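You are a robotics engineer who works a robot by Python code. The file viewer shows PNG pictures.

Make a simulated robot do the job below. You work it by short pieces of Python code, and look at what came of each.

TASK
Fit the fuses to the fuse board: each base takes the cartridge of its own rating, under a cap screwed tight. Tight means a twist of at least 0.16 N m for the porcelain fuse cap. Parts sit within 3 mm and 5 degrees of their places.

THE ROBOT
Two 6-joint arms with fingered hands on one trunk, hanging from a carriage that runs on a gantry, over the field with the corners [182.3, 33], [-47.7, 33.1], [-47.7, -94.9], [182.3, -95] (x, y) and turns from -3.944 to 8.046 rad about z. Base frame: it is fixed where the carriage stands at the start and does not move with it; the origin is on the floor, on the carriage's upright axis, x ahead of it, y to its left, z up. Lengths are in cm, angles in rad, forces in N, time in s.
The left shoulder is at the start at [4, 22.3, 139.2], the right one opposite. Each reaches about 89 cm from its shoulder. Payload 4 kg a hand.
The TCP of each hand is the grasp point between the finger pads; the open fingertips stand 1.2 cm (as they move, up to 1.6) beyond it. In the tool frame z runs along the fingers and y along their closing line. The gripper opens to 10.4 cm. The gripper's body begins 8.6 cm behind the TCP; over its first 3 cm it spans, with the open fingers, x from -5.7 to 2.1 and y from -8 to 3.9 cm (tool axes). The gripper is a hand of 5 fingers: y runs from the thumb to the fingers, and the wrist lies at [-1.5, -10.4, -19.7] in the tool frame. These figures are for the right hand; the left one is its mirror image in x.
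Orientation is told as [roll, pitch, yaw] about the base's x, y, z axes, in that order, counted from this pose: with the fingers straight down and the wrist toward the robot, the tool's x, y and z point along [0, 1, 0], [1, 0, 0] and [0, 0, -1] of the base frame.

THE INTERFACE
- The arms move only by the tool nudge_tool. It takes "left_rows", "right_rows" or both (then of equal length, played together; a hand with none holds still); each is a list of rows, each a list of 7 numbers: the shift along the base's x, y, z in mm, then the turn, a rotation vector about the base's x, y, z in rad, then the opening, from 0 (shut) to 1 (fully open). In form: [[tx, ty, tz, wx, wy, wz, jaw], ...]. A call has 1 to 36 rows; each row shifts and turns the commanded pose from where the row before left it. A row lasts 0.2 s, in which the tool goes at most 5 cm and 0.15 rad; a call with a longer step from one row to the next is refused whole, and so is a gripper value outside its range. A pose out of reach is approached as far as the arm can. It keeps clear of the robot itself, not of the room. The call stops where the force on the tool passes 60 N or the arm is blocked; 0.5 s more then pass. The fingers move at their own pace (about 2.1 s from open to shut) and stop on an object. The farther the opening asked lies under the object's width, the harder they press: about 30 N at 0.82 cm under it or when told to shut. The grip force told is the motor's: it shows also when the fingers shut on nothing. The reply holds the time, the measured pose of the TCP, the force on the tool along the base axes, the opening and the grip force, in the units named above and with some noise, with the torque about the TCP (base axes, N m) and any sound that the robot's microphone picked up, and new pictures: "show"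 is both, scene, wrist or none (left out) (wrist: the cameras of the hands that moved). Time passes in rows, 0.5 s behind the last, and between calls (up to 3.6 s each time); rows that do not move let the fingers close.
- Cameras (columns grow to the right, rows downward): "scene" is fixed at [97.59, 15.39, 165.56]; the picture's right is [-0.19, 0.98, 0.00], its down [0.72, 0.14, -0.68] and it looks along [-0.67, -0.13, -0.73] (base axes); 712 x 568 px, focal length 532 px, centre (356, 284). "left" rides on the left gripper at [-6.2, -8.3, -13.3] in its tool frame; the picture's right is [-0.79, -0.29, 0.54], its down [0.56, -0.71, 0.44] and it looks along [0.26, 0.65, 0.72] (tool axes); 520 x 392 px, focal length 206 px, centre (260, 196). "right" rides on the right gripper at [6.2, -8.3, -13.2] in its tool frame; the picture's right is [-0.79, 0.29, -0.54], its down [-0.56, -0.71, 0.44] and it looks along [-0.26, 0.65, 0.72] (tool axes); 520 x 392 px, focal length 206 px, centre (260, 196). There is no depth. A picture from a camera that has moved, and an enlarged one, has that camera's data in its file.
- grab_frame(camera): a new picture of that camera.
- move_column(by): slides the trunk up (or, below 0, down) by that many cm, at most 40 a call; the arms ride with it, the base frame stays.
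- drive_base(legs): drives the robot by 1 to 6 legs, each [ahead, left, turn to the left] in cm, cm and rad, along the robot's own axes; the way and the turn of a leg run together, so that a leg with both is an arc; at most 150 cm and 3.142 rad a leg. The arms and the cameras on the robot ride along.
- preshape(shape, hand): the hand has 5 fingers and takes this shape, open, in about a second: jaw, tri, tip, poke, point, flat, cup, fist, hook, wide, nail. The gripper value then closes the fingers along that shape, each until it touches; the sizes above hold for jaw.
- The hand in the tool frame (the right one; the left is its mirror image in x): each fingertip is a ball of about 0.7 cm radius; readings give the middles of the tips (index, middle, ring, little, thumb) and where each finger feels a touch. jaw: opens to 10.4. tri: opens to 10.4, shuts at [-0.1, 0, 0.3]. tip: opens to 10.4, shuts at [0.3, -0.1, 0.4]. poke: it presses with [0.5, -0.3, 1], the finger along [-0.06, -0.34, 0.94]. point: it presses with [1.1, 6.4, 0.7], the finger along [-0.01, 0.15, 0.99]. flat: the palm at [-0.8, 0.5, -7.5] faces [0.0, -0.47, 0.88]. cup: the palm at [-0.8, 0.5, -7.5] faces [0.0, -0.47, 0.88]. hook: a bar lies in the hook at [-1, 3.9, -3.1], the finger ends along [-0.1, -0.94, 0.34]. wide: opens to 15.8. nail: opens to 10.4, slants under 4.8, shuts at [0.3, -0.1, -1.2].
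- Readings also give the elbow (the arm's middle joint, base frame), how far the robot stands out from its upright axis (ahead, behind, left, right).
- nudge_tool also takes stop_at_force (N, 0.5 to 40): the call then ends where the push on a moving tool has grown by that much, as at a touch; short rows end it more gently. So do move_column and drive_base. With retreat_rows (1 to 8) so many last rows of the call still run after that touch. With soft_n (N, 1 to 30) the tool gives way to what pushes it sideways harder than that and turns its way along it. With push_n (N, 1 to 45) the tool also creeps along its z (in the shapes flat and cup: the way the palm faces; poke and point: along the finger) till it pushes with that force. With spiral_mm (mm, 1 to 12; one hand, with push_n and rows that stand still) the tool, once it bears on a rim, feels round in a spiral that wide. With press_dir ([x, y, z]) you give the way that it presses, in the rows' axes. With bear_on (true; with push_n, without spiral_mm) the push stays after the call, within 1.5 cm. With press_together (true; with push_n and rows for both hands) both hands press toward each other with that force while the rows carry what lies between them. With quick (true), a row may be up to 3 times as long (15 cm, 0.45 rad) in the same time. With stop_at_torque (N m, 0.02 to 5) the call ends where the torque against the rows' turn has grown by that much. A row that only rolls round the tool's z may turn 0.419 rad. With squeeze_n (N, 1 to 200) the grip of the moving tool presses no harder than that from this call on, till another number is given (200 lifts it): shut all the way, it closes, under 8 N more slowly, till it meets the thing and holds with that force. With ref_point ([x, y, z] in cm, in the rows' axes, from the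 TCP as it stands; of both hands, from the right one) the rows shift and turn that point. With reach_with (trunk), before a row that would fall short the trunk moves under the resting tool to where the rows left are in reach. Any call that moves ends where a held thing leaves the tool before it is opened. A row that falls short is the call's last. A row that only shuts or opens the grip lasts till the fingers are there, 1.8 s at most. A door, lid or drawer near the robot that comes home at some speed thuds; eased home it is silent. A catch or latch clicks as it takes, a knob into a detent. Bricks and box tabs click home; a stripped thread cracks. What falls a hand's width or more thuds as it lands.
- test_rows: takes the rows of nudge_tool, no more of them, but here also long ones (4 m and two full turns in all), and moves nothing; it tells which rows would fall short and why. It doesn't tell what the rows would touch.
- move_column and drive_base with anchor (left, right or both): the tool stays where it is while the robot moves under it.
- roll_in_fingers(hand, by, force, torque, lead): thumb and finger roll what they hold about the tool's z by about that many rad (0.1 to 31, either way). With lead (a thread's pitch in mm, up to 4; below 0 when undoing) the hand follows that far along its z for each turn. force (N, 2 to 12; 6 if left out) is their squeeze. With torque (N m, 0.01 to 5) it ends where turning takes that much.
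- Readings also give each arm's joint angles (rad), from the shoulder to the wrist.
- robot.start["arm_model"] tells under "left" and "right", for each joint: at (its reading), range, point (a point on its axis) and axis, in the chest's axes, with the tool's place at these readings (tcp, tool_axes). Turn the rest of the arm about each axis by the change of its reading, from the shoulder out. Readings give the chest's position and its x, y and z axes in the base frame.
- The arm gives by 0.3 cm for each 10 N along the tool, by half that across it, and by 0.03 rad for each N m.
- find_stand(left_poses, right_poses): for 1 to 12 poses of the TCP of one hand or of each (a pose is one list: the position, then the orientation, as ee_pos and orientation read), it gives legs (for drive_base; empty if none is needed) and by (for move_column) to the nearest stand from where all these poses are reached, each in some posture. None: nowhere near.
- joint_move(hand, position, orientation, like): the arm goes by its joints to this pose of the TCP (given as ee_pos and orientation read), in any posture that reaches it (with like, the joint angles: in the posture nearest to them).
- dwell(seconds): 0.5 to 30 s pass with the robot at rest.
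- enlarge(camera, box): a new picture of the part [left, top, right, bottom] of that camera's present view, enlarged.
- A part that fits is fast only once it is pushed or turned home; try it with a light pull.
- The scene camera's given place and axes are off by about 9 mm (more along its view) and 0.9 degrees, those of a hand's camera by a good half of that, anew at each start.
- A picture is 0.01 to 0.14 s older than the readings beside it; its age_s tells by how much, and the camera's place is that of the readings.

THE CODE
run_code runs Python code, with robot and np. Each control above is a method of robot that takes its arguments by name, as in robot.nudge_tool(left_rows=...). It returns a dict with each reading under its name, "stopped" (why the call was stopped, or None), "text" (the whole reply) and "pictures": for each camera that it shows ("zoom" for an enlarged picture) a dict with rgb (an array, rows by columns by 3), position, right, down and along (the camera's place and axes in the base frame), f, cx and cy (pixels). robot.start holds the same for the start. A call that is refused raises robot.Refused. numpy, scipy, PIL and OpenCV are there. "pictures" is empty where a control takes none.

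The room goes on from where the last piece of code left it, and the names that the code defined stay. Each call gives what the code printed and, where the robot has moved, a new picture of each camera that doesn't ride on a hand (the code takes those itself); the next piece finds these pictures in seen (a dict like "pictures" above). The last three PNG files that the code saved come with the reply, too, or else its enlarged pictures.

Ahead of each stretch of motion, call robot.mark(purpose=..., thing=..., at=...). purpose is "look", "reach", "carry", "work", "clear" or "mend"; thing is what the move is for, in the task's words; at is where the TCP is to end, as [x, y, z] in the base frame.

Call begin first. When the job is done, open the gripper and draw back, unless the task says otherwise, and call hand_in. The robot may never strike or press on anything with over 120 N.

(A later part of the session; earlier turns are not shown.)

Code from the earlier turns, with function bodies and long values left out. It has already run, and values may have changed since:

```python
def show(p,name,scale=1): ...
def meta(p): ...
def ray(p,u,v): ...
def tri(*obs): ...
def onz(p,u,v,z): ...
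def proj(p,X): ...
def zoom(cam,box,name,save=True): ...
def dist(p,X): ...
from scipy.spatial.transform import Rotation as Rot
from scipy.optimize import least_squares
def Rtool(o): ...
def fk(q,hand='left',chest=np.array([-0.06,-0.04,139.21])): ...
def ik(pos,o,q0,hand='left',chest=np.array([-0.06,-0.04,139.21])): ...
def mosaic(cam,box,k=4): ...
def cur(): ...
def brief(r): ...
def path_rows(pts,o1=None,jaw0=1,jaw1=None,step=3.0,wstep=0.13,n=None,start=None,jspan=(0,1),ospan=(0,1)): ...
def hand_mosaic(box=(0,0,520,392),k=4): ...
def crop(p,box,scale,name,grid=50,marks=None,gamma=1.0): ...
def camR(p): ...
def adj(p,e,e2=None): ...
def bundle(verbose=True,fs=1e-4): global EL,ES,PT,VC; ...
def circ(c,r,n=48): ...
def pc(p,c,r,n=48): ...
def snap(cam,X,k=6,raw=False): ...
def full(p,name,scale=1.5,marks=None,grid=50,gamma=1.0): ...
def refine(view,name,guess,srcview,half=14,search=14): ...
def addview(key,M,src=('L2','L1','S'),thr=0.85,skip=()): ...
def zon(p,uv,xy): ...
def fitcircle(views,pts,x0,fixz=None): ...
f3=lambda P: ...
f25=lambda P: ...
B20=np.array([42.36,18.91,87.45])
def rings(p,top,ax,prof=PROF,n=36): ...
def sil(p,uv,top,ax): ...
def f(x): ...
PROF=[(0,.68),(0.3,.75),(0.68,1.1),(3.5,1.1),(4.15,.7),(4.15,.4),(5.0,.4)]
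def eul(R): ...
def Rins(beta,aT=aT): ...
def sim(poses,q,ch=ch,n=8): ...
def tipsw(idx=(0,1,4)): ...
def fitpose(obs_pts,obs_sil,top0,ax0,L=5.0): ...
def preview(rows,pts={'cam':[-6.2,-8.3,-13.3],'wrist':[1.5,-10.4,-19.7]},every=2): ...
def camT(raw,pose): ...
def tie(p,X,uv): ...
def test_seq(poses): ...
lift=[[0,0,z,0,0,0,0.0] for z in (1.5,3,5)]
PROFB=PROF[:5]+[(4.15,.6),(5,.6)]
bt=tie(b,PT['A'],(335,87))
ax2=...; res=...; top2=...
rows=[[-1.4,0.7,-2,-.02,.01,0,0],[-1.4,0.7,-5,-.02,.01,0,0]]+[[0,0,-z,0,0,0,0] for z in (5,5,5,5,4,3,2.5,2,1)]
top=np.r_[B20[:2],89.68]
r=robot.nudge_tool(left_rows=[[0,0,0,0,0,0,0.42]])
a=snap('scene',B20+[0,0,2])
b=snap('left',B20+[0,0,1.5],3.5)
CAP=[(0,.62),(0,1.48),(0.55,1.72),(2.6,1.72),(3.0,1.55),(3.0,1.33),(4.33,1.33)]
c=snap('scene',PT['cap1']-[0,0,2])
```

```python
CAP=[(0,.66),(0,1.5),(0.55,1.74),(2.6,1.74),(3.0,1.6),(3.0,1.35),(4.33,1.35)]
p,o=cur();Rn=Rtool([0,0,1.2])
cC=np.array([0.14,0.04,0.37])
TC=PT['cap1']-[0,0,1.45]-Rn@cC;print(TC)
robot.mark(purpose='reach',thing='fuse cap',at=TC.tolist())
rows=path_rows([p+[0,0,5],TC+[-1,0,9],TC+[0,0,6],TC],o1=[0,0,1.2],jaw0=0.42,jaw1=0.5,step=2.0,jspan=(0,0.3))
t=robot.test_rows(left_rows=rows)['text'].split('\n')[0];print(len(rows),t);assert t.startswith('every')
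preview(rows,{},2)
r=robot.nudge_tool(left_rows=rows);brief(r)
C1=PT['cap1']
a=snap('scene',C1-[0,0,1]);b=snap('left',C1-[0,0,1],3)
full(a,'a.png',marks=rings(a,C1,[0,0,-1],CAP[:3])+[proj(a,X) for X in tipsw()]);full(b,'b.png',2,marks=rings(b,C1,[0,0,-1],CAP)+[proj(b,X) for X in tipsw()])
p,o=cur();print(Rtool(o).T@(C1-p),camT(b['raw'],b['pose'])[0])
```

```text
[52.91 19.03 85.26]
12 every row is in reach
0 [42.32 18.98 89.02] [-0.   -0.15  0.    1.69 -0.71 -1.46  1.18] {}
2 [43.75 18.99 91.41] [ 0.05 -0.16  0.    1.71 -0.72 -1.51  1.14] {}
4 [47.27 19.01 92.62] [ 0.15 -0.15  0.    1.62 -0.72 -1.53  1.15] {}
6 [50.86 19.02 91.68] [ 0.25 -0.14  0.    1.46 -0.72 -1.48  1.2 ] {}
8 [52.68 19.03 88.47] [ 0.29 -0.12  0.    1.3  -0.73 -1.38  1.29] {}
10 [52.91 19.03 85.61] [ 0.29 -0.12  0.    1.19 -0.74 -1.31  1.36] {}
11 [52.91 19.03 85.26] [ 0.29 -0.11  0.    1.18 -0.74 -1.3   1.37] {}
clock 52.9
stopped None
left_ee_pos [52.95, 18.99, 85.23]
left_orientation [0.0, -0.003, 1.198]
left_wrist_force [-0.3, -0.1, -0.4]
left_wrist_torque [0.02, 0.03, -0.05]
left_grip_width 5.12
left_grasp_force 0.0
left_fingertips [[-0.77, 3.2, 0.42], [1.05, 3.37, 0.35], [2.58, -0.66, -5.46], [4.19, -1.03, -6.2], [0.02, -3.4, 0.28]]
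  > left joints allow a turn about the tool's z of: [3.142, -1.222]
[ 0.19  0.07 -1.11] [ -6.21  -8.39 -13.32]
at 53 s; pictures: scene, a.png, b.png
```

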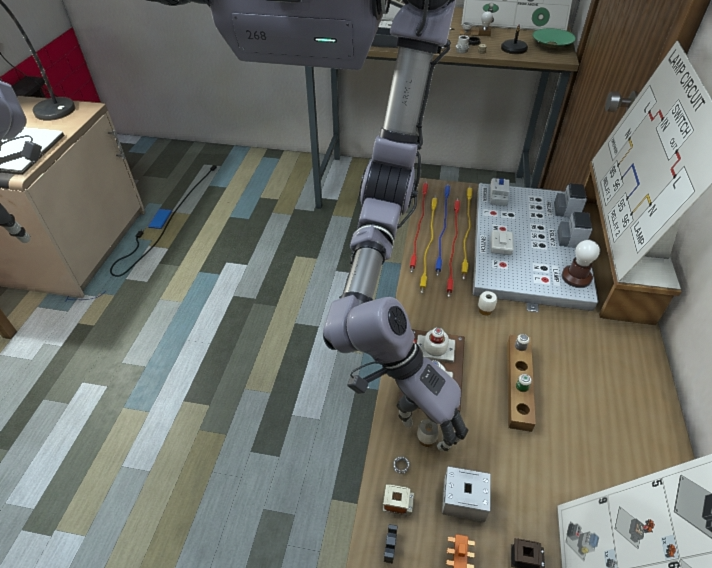

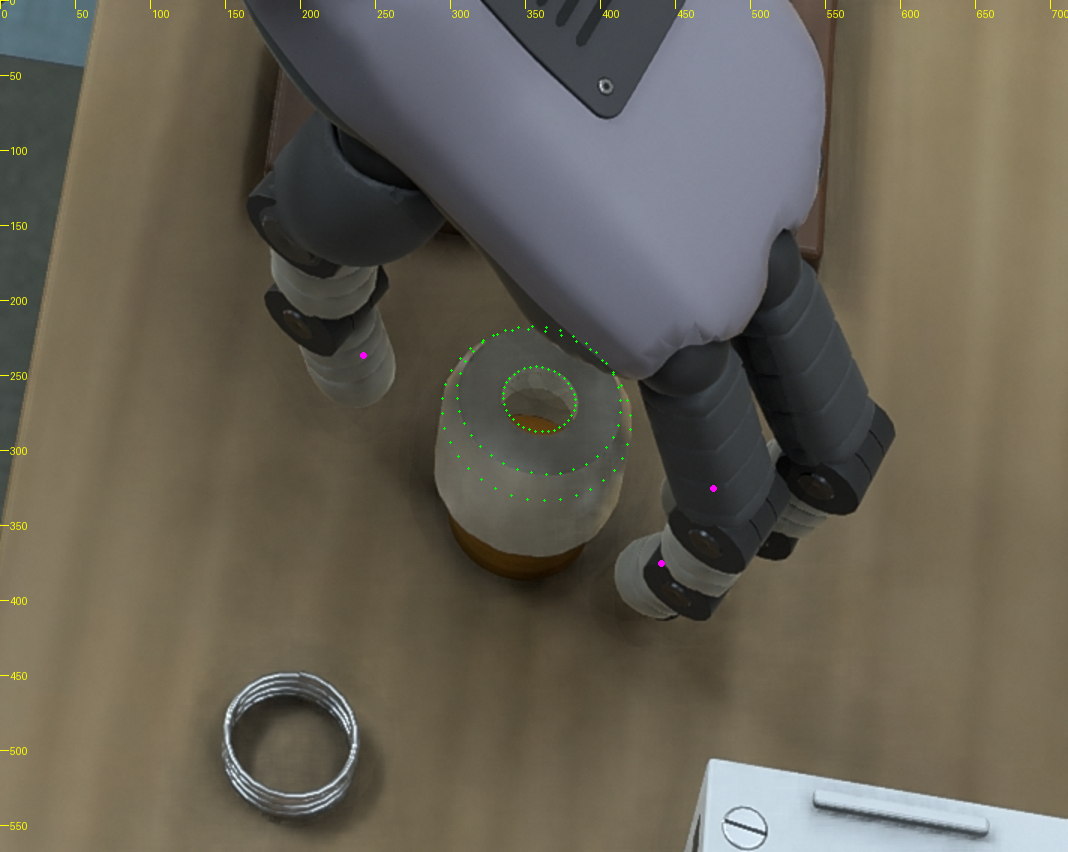

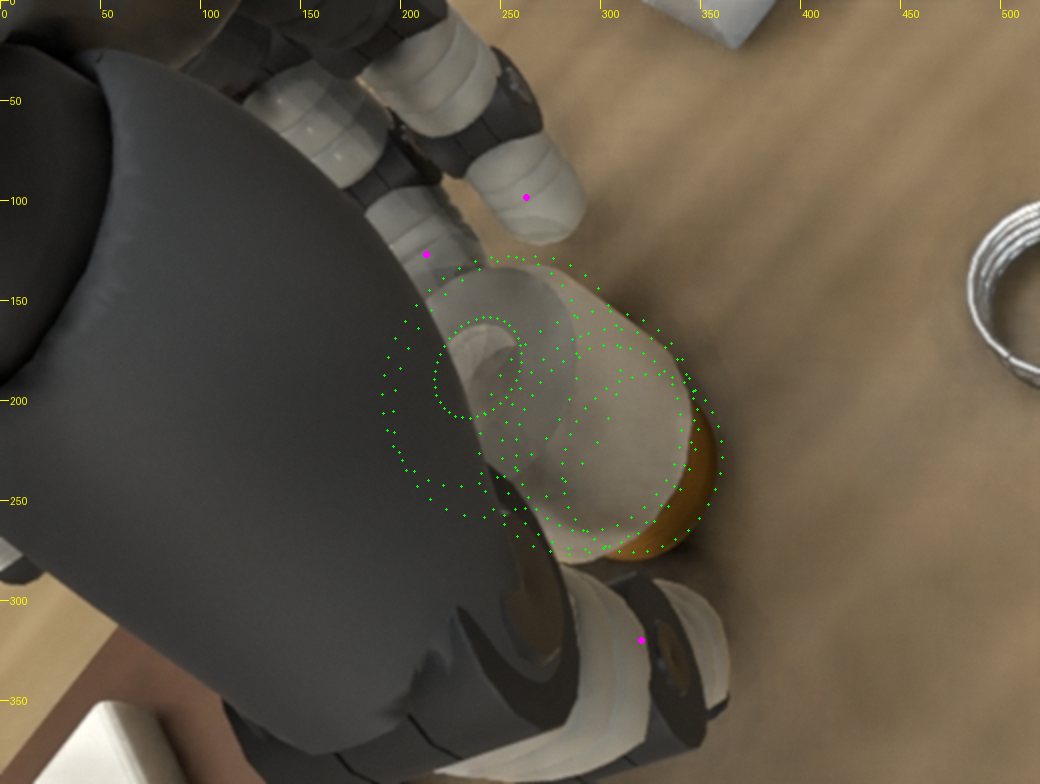

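```python
r=robot.nudge_tool(left_rows=[[0,0,0,0,0,0,0.0]]*3,squeeze_n=7.5);brief(r)
a=snap('scene',C1-[0,0,1]);b=snap('left',C1-[0,0,1],3)
full(a,'a.png',marks=rings(a,C1,[0,0,-1],CAP[:2]+CAP[-1:])+[proj(a,X) for X in tipsw()]);full(b,'b.png',2,marks=rings(b,C1,[0,0,-1],CAP[:2]+CAP[-1:])+[proj(b,X) for X in tipsw()])
```

```text
clock 54.8
stopped None
left_ee_pos [52.96, 18.99, 85.26]
left_orientation [0.0, -0.003, 1.198]
left_wrist_force [0.1, -0.2, -0.1]
left_wrist_torque [-0.02, -0.01, -0.03]
left_grip_width 2.75
left_grasp_force 4.8
left_fingertips [[-0.6, 1.91, 0.39], [1.04, 2.23, 0.44], [2.55, -0.69, -5.75], [4.21, -0.9, -6.3], [0.07, -2.36, 0.28]]
  > left_mean force: [0.14, 0.12, 0.15]
  > left_touch: [[-0.47, 1.41, 0.4], [0.89, 1.6, 0.39], -, -, [0.12, -1.65, 0.39]]
  > left joints allow a turn about the tool's z of: [3.142, -1.222]
at 55 s; pictures: scene, a.png, b.png
```

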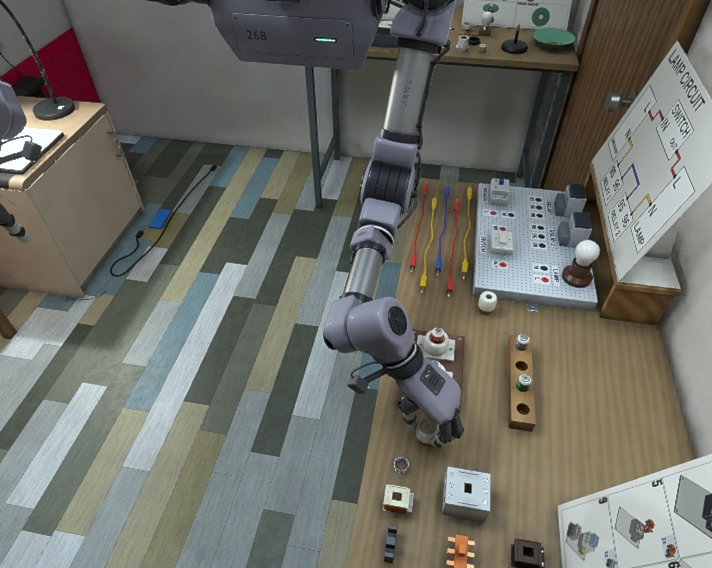

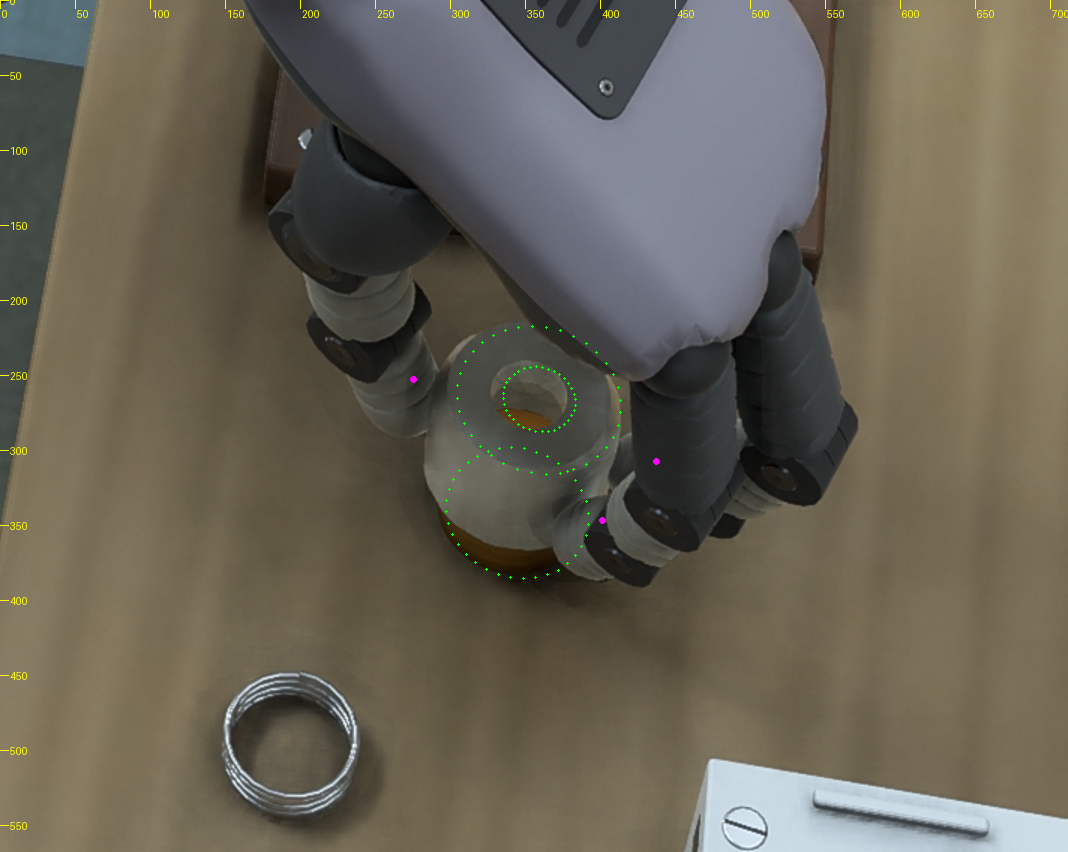

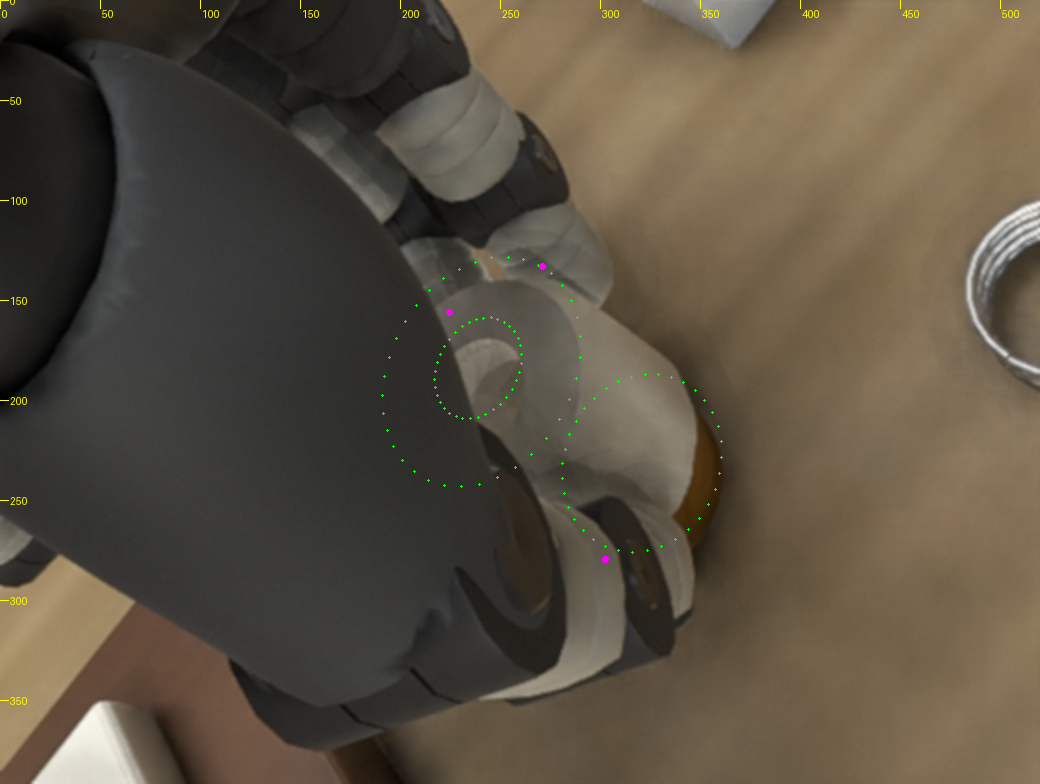

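```python
p,o=cur();Rn=Rtool(o)
capT=np.array([0.2,-0.1,-1.08])  # top centre of the cap in the tool frame
end=np.r_[B20[:2],89.7+0.6+4.33]-Rn@capT;print(end)
robot.mark(purpose='carry',thing='fuse cap',at=(end-[0,0,3.3]).tolist())
p1=p+[0,0,.95]
rows=lift+path_rows([p1+[0,0,7],p1+[-1,0,10],end+[1,0,2],end],jaw0=0,step=2.0,start=(p1,o))
t=robot.test_rows(left_rows=rows)['text'].split('\n')[0];print(len(rows),t);assert t.startswith('every')
preview(rows,{'bottom':capT+[0,0,4.33]},2)
r=robot.nudge_tool(left_rows=rows);brief(r)
p,o=cur();Rn=Rtool(o);top=p+Rn@capT
a=snap('scene',B20+[0,0,3.5]);b=snap('left',B20+[0,0,3.5],3)
full(a,'a.png',marks=rings(a,top,[0,0,-1],CAP[:2]+CAP[-1:])+[pc(a,B20,1.45)]);full(b,'b.png',2,marks=rings(b,top,[0,0,-1],CAP[:2]+CAP[-1:])+[pc(b,B20,1.45),proj(b,PT['A'])])
```

```text
[42.58 18.93 93.55]
15 every row is in reach
0 [52.96 18.99 85.41] [ 0.29 -0.12  0.    1.18 -0.75 -1.3   1.36] {'bottom': [52.7, 19.0, 82.2]}
2 [52.96 18.99 86.21] [ 0.29 -0.12  0.    1.21 -0.75 -1.32  1.34] {'bottom': [52.7, 19.0, 83.0]}
4 [52.94 18.99 87.58] [ 0.29 -0.12  0.    1.26 -0.74 -1.35  1.31] {'bottom': [52.7, 19.0, 84.3]}
6 [52.49 18.99 91.07] [ 0.28 -0.13  0.    1.38 -0.74 -1.44  1.24] {'bottom': [52.3, 19.0, 87.8]}
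8 [50.51 18.98 94.01] [ 0.24 -0.15  0.    1.53 -0.75 -1.52  1.16] {'bottom': [50.3, 19.0, 90.8]}
10 [47.08 18.96 95.  ] [ 0.15 -0.17  0.    1.68 -0.77 -1.55  1.1 ] {'bottom': [46.9, 18.9, 91.8]}
12 [43.64 18.94 94.39] [ 0.05 -0.19  0.    1.78 -0.78 -1.54  1.09] {'bottom': [43.4, 18.9, 91.1]}
14 [42.58 18.93 93.55] [ 0.02 -0.19  0.    1.79 -0.79 -1.52  1.1 ] {'bottom': [42.4, 18.9, 90.3]}
clock 58.3
stopped None
left_ee_pos [42.51, 18.88, 93.63]
left_orientation [0.0, -0.003, 1.198]
left_wrist_force [-0.5, -0.2, -0.5]
left_wrist_torque [0.0, -0.03, 0.01]
left_grip_width 2.74
left_grasp_force 4.3
left_fingertips [[-0.6, 1.91, 0.39], [1.01, 2.11, 0.32], [2.72, -0.54, -6.49], [4.31, -0.83, -7.01], [0.15, -2.32, 0.38]]
  > left_touch: [[-0.51, 1.46, 0.4], [0.91, 1.64, 0.41], -, -, [0.19, -1.72, 0.42]]
  > left joints allow a turn about the tool's z of: [2.967, -0.873]
at 58 s; pictures: scene, a.png, b.png
```

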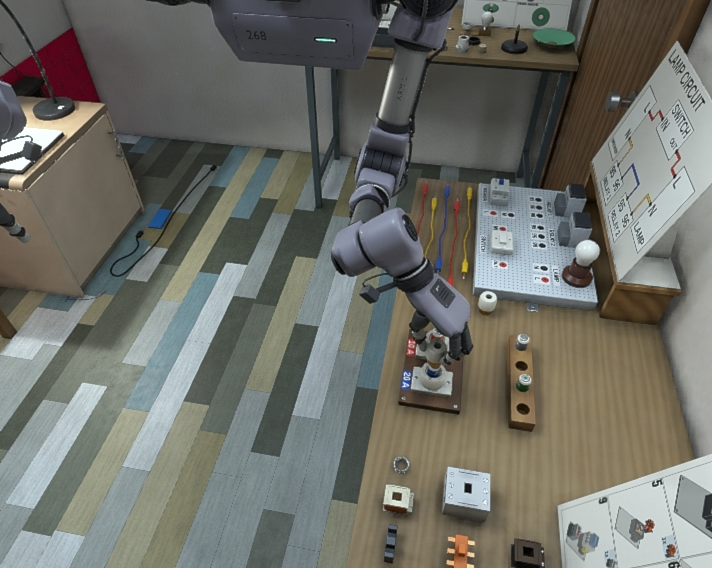

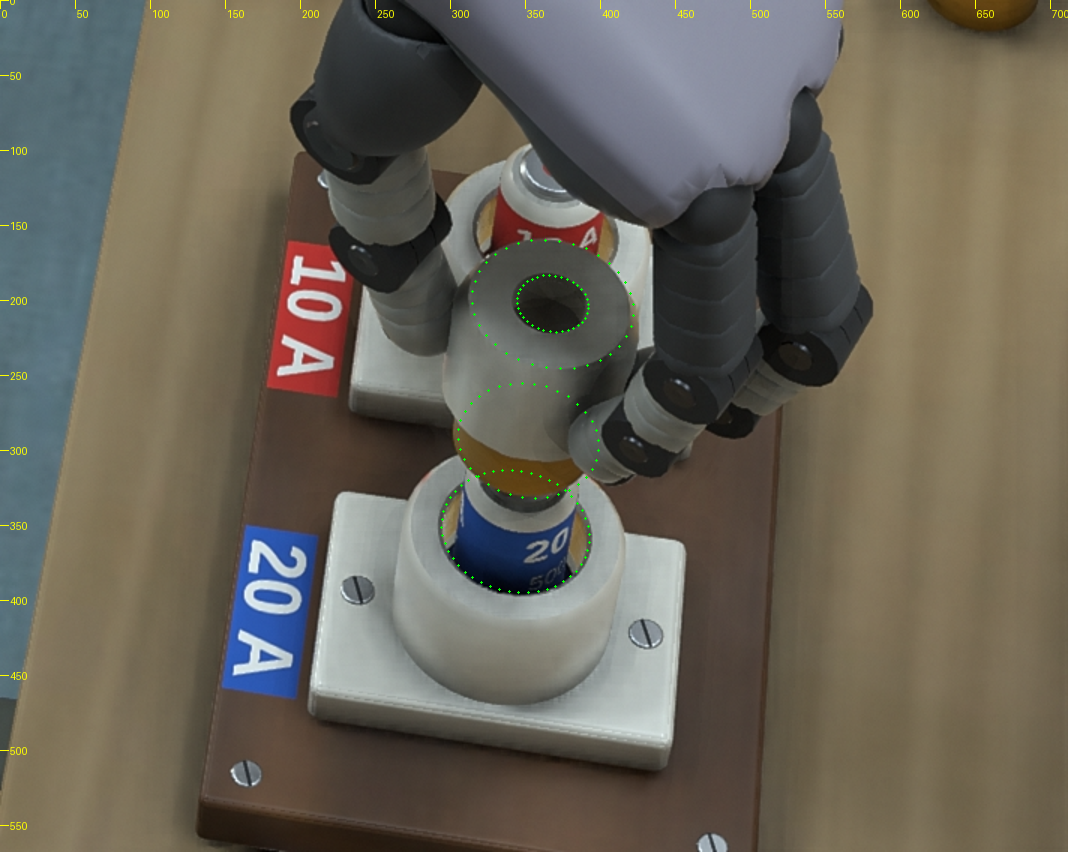

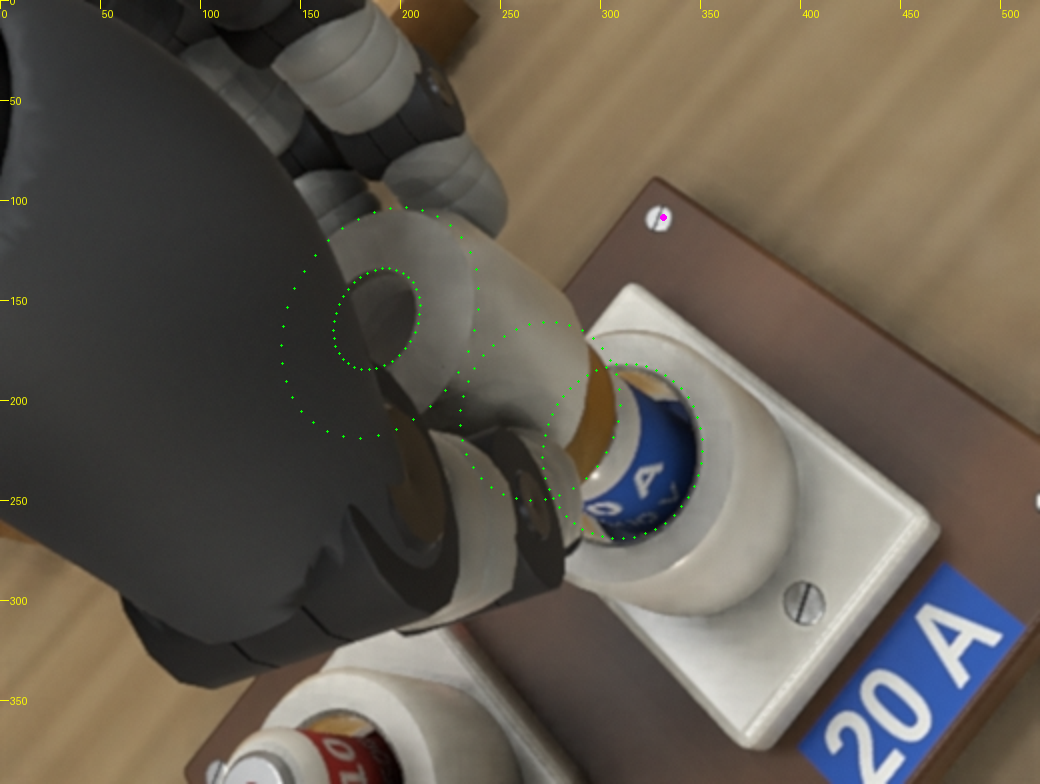

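```python
def fitrings(obs_pts,obs_ring,top0,ax0=(0,0,-1),wt=0.3):
    def un(x):
        ax=np.array([x[3],x[4],-1.]);return x[:3],ax/np.linalg.norm(ax)
    def f(x):
        top,ax=un(x);r=[]
        for p,s,uv in obs_pts:
            X=top+s*ax;r+=list((proj(p,X)-uv)*((X-p['position'])@p['along'])/p['f'])
        for p,s,rad,uv in obs_ring:
            o,d=ray(p,*uv);C=top+s*ax;X=o+d*((C-o)@ax)/(d@ax);r.append(np.linalg.norm(X-C)-rad)
        return np.r_[r,x[3:]*wt]
    s=least_squares(f,np.r_[top0,0,0]);return (*un(s.x),s.fun)
bt=tie(b,PT['A'],(329,109));print(bt['position']-b['position'])
top2,ax2,res=fitrings([(a,0,(367.5,202.5)),(bt,0,(187.5,159.5))],[(a,4.33,1.35,(352,332)),(a,4.33,1.35,(302.5,290)),(a,4.33,1.35,(318,320)),(a,4.33,1.35,(385,318)),(bt,4.33,1.35,(308,200)),(bt,4.33,1.35,(291,242)),(bt,4.33,1.35,(303,222))],top)
print(top,top2,ax2,top2+4.33*ax2,res)
```

```text
[ 0.09 -0.08 -0.04]
[42.29 18.86 94.71] [42.34 18.79 94.72] [-0.02 -0.01 -1.  ] [42.27 18.74 90.39] [-0.03  0.03 -0.05 -0.01  0.02 -0.02  0.02 -0.04  0.01  0.   -0.04 -0.
 -0.  ]
at 58 s; pictures: none, as the robot has not moved
```

```python
rows=[[0.25,0.65,-2,.005,-.008,0,0],[0.25,0.65,-4,.005,-.008,0,0]]+[[0,0,-z,0,0,0,0] for z in (5,5,5,4,3,2,2,2,2,2,2,2)]
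r=robot.nudge_tool(left_rows=rows,stop_at_force=3);brief(r)
p,o=cur();top=np.r_[B20[:2],p[2]+1.09];print(top,top[2]-4.33)
a=snap('scene',B20+[0,0,2]);b=snap('left',B20+[0,0,2],3)
full(a,'a.png',marks=rings(a,top,[0,0,-1],CAP[:2])+[pc(a,B20,1.45)]);full(b,'b.png',2,marks=rings(b,top,[0,0,-1],CAP[:2])+[pc(b,B20,1.45),proj(b,PT['A'])])
```

```text
clock 61.0
stopped stopped in row 11 (left hand): the force on the tool changed by as much as was asked; the commanded pose now lies on the row's line, as far along as the tool got
left_ee_pos [42.55, 19.03, 90.39]
left_orientation [-0.015, -0.01, 1.198]
left_wrist_force [-0.6, -0.5, 1.4]
left_wrist_torque [-0.04, 0.02, 0.03]
left_grip_width 2.68
left_grasp_force 5.9
left_fingertips [[-0.69, 1.83, 0.46], [1.01, 2.1, 0.27], [2.72, -0.38, -6.46], [4.32, -0.73, -7.12], [-0.01, -2.25, 0.29]]
  > left_touch: [[-0.49, 1.41, 0.31], [0.86, 1.53, 0.29], -, -, [0.15, -1.7, 0.3]]
  > left joints allow a turn about the tool's z of: [3.142, -0.873]
  > stopped in row 11 (left hand): the force on the tool changed by as much as was asked; the commanded pose now lies on the row's line, as far along as the tool got
[42.36 18.91 91.48] 87.15
at 61 s; pictures: scene, a.png, b.png
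```

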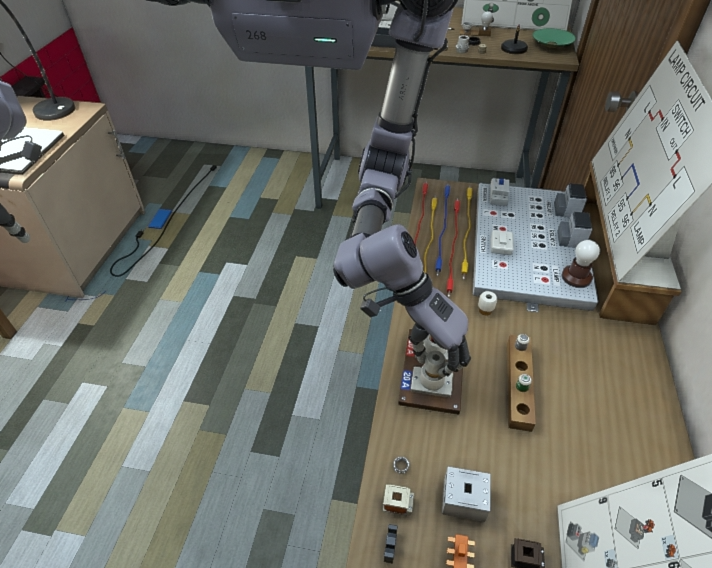

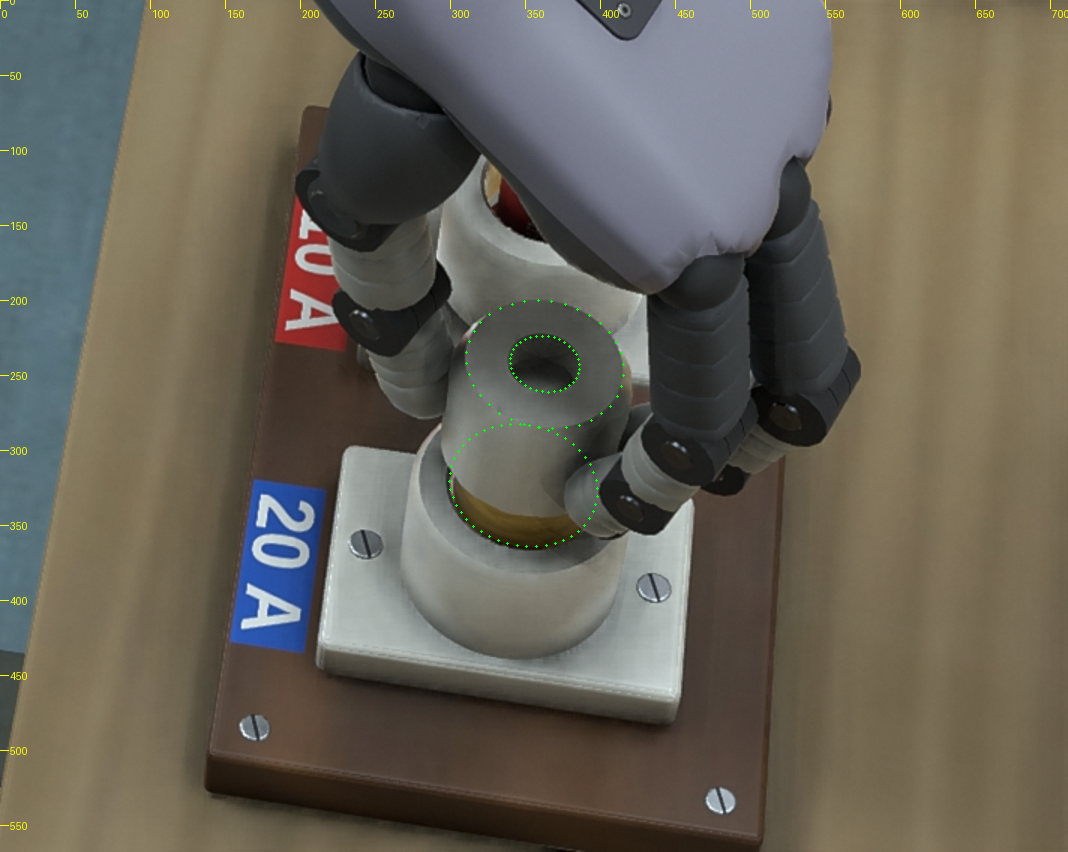

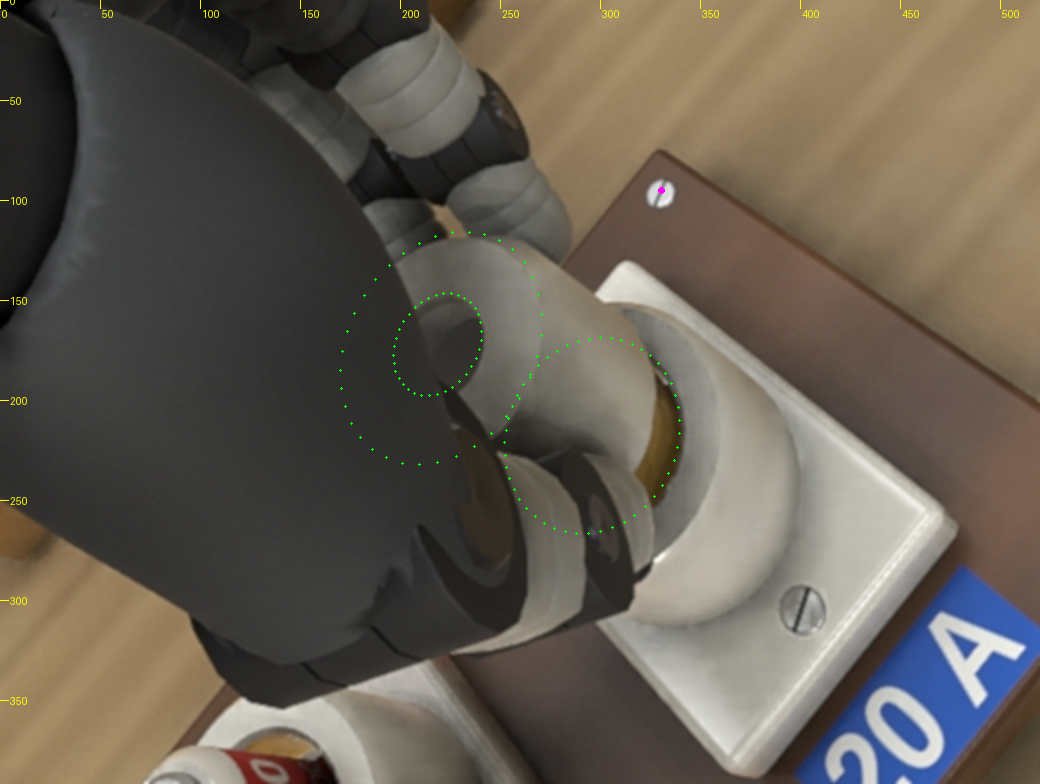

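```python
p,o=cur()
robot.mark(purpose='work',thing='fuse cap',at=[42.3,18.7,90.2])
def turn_rows(total,jaw,w=0.15,ease=True):
    n=int(np.ceil(abs(total)/w))+(1 if ease else 0);v=np.ones(n)
    if ease: v[0]=v[-1]=0.5
    v*=total/v.sum();return [[0,0,0,0,0,float(x),jaw] for x in v]
rows=turn_rows(-2.65,0.0)
t=robot.test_rows(left_rows=rows)['text'].split('\n')[0];print(len(rows),t)
r=robot.nudge_tool(left_rows=rows,ref_point=[-0.21,-0.08,0],push_n=3,stop_at_torque=0.14);brief(r)
def look_cap(B,ztop,names=('a.png','b.png')):
    global a,b
    top=np.r_[B[:2],ztop]
    a=snap('scene',B+[0,0,2]);b=snap('left',B+[0,0,2],3)
    full(a,names[0],marks=rings(a,top,[0,0,-1],CAP[:2])+[pc(a,B,1.45)]);full(b,names[1],2,marks=rings(b,top,[0,0,-1],CAP[:2])+[pc(b,B,1.45)])
look_cap(B20,cur()[0][2]+1.09)
```

```text
19 every row is in reach
clock 65.2
stopped None
left_ee_pos [41.81, 18.92, 90.23]
left_orientation [-0.019, -0.013, -1.455]
left_wrist_force [-9.1, 1.3, 3.5]
left_wrist_torque [0.01, 0.02, 0.05]
left_grip_width 2.57
left_grasp_force 7.6
left_fingertips [[-0.69, 1.83, 0.46], [0.99, 1.99, 0.39], [2.78, -0.51, -6.61], [4.32, -0.73, -7.12], [-0.01, -2.25, 0.29]]
  > left_touch: [[-0.62, 1.37, 0.36], [0.91, 1.55, 0.41], -, -, [0.13, -1.77, 0.32]]
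  > left joints allow a turn about the tool's z of: [0.349, -3.491]
at 65 s; pictures: scene, a.png, b.png
```

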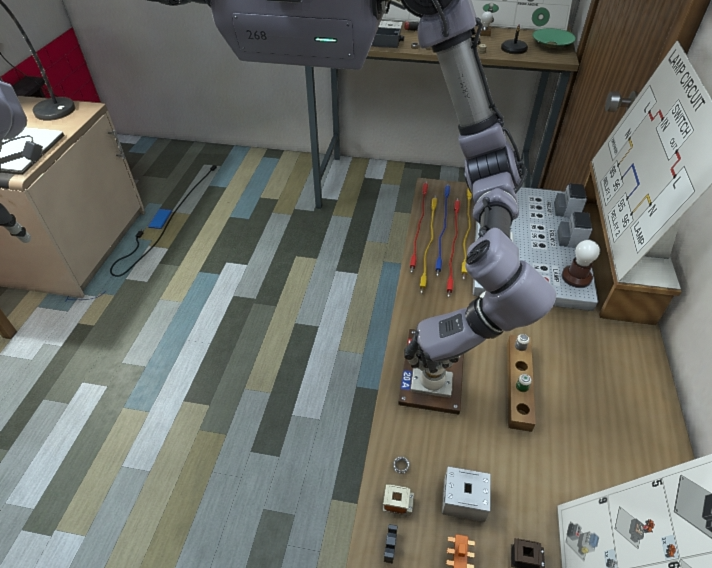

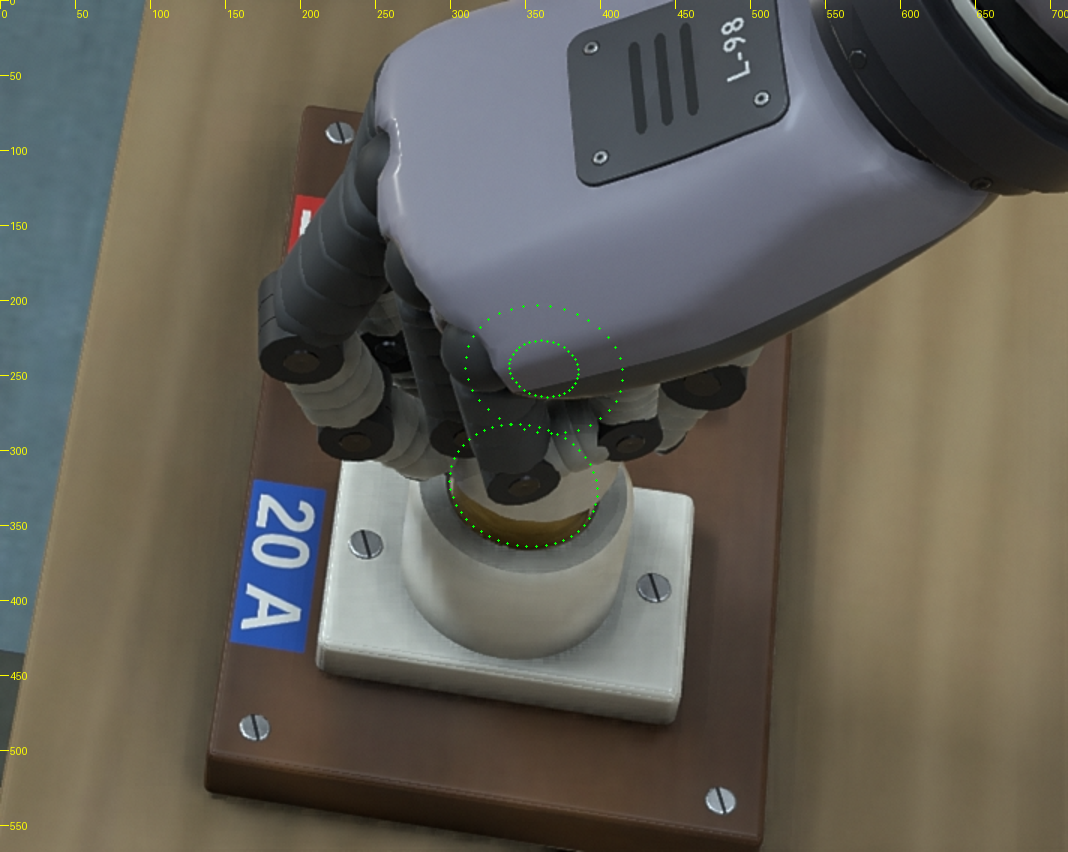

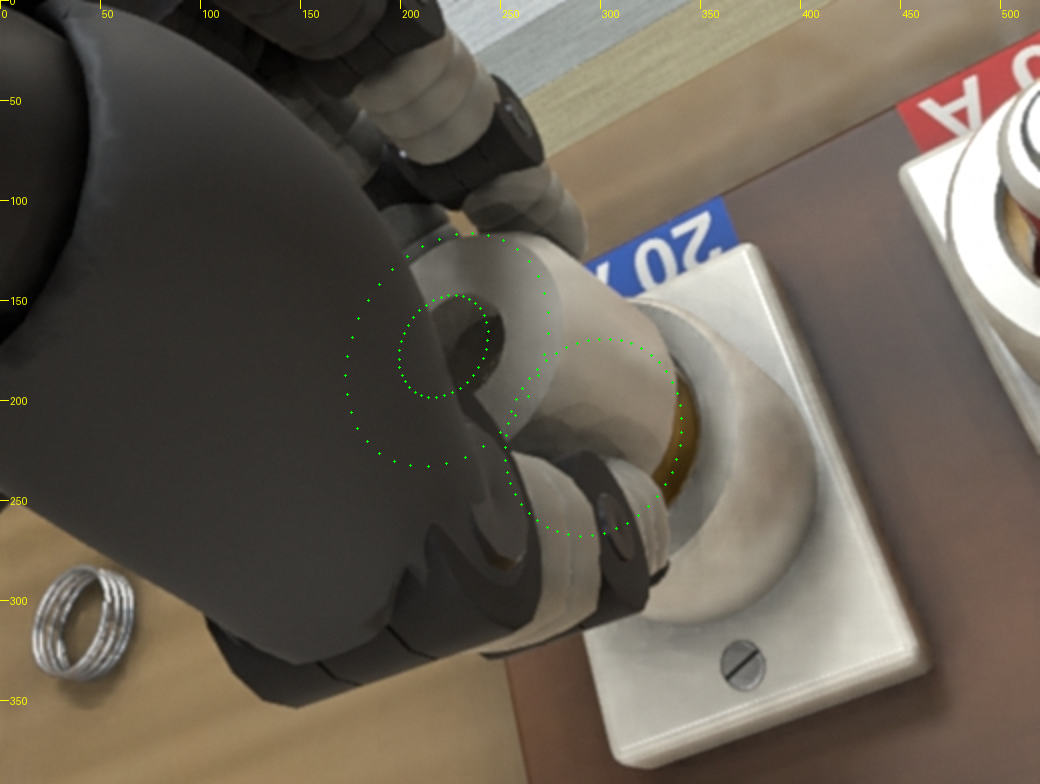

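```python
p,o=cur();print(o)
wl=(Rot.from_euler('xyz',[0,0,o[2]])*Rot.from_euler('xyz',[-0.015*0+o[0],o[1],o[2]]).inv()).as_rotvec();print(wl)
rows=[[0,0,0,0,0,0,0.45],[0,1.5,0.5,float(wl[0]),float(wl[1]),0.12,0.45]]+[[0,0,0,0,0,w,0.45] for w in (0.26,0.34,0.34,0.34,0.34,0.34,0.3,0.18,0.08)]
print(sum(x[5] for x in rows),robot.test_rows(left_rows=rows)['text'].split('\n')[0])
r=robot.nudge_tool(left_rows=rows);brief(r)
look_cap(B20,91.33)
```

```text
[-0.02 -0.01 -1.46]
[ 0.02 -0.02  0.  ]
2.64 every row is in reach
clock 69.7
stopped None
left_ee_pos [42.25, 19.02, 90.2]
left_orientation [0.002, -0.004, 1.187]
left_wrist_force [-0.4, 0.6, -0.5]
left_wrist_torque [-0.01, -0.03, -0.01]
left_grip_width 4.65
left_grasp_force 0.0
left_fingertips [[-0.8, 3.01, 0.46], [1.03, 3.14, 0.42], [2.61, -0.72, -5.47], [4.29, -0.98, -6.23], [-0.01, -3.07, 0.26]]
  > left joints allow a turn about the tool's z of: [3.142, -0.873]
at 70 s; pictures: scene, a.png, b.png
```

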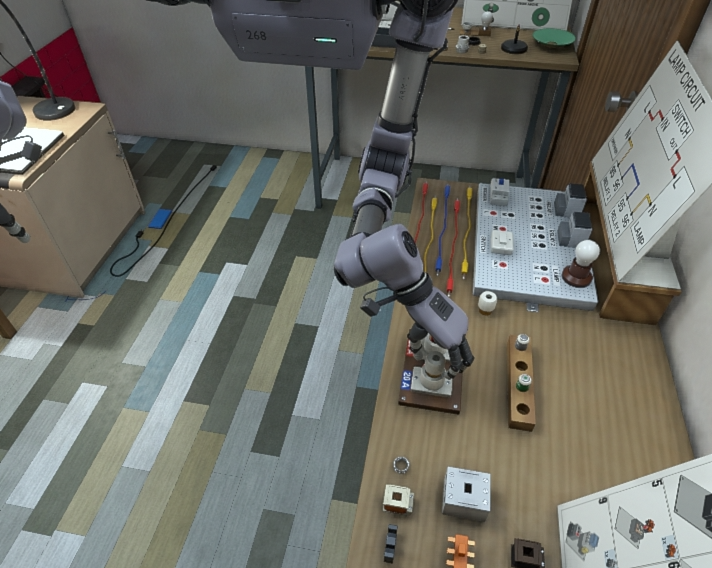

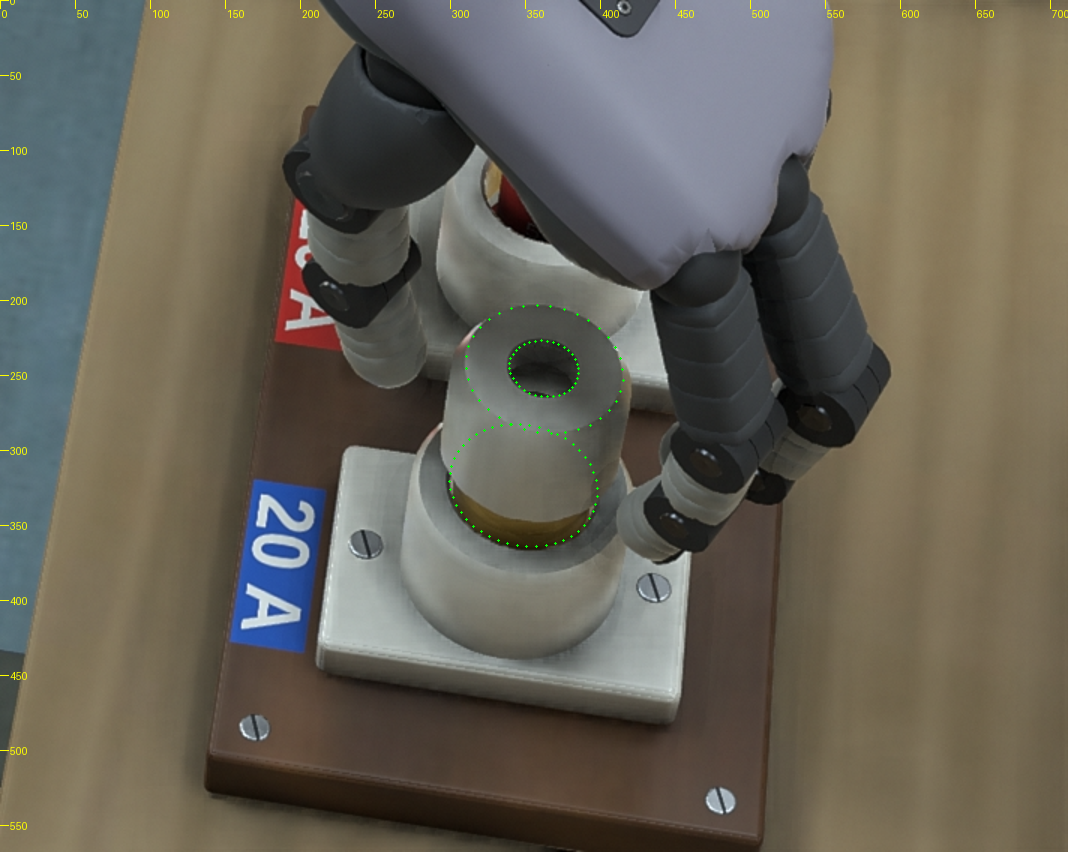

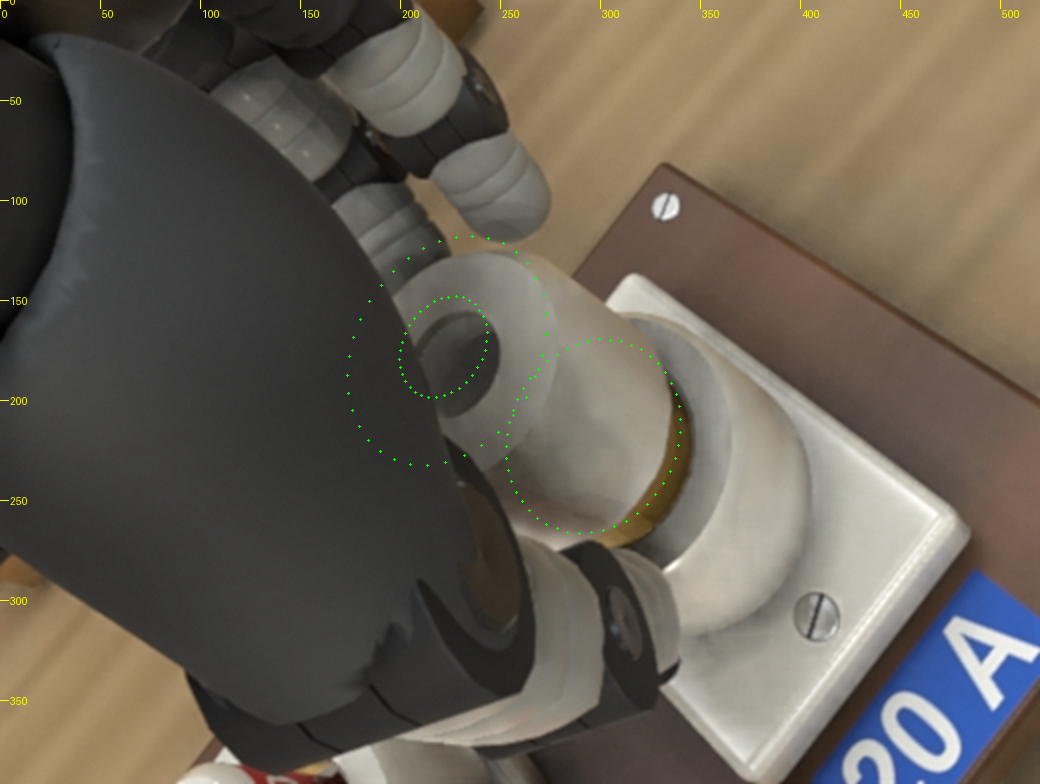

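```python
CT=np.array([-6.25,-8.29,-13.34]);CR=Rot.from_rotvec([-0.6125,-0.828,-2.457]).as_matrix()
def toolcam(p):
    q=dict(p['raw']);q['position']=CT.copy();q['right'],q['down'],q['along']=CR.T;return adj(q,EL)
print('cap in tool',onz(toolcam(b),227.5,182,-1.13))
def stroke(total,stop=0.13,squeeze=7.5,ref=None,w=0.15):
    rows=turn_rows(total,0.0,w)
    for x in rows: x[2]=x[5]/(2*np.pi)*3.6
    kw={} if ref is None else {'ref_point':ref}
    r=robot.nudge_tool(left_rows=rows,stop_at_torque=stop,**kw);brief(r);return r
r=robot.nudge_tool(left_rows=[[0,0,0,0,0,0,0.0]]*2,squeeze_n=7.5);brief(r)
```

```text
cap in tool [-0.03 -0.11 -1.13]
clock 71.4
stopped None
left_ee_pos [42.27, 19.0, 90.16]
left_orientation [0.005, -0.004, 1.182]
left_wrist_force [1.1, 0.2, 0.0]
left_wrist_torque [0.02, 0.02, 0.01]
left_grip_width 2.88
left_grasp_force 7.5
left_fingertips [[-0.69, 2.11, 0.34], [1.01, 2.25, 0.37], [2.67, -0.63, -6.14], [4.18, -1.05, -6.68], [0.03, -2.18, 0.26]]
  > left_mean force: [0.19, -0.22, 0.17]
  > left_touch: [[-0.44, 1.55, 0.48], [0.91, 1.72, 0.42], -, -, [0.12, -1.58, 0.29]]
  > left joints allow a turn about the tool's z of: [3.142, -0.873]
at 71 s; pictures: scene
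```

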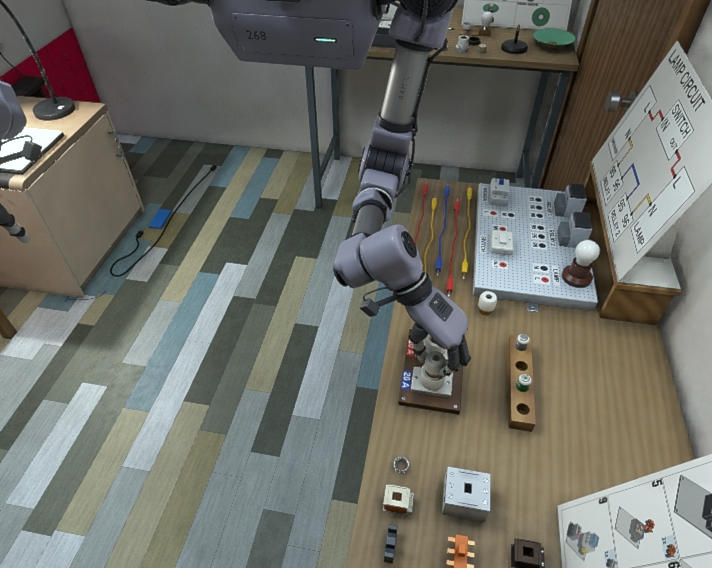

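```python
r=stroke(-2.65,ref=[-0.05,0.05,0])
look_cap(B20,91.33-0.15)
```

```text
clock 75.6
stopped None
left_ee_pos [42.07, 19.1, 89.98]
left_orientation [0.008, -0.007, -1.464]
left_wrist_force [-4.8, 0.8, 0.4]
left_wrist_torque [0.03, 0.02, 0.04]
left_grip_width 2.76
left_grasp_force 7.3
left_fingertips [[-0.74, 1.89, 0.43], [1.02, 2.03, 0.28], [2.68, -0.39, -6.58], [4.35, -0.7, -7.15], [0.03, -2.18, 0.26]]
  > left_touch: [[-0.58, 1.56, 0.43], [0.87, 1.57, 0.3], -, -, [0.09, -1.66, 0.28]]
  > left joints allow a turn about the tool's z of: [0.524, -3.665]
at 76 s; pictures: scene, a.png, b.png
```

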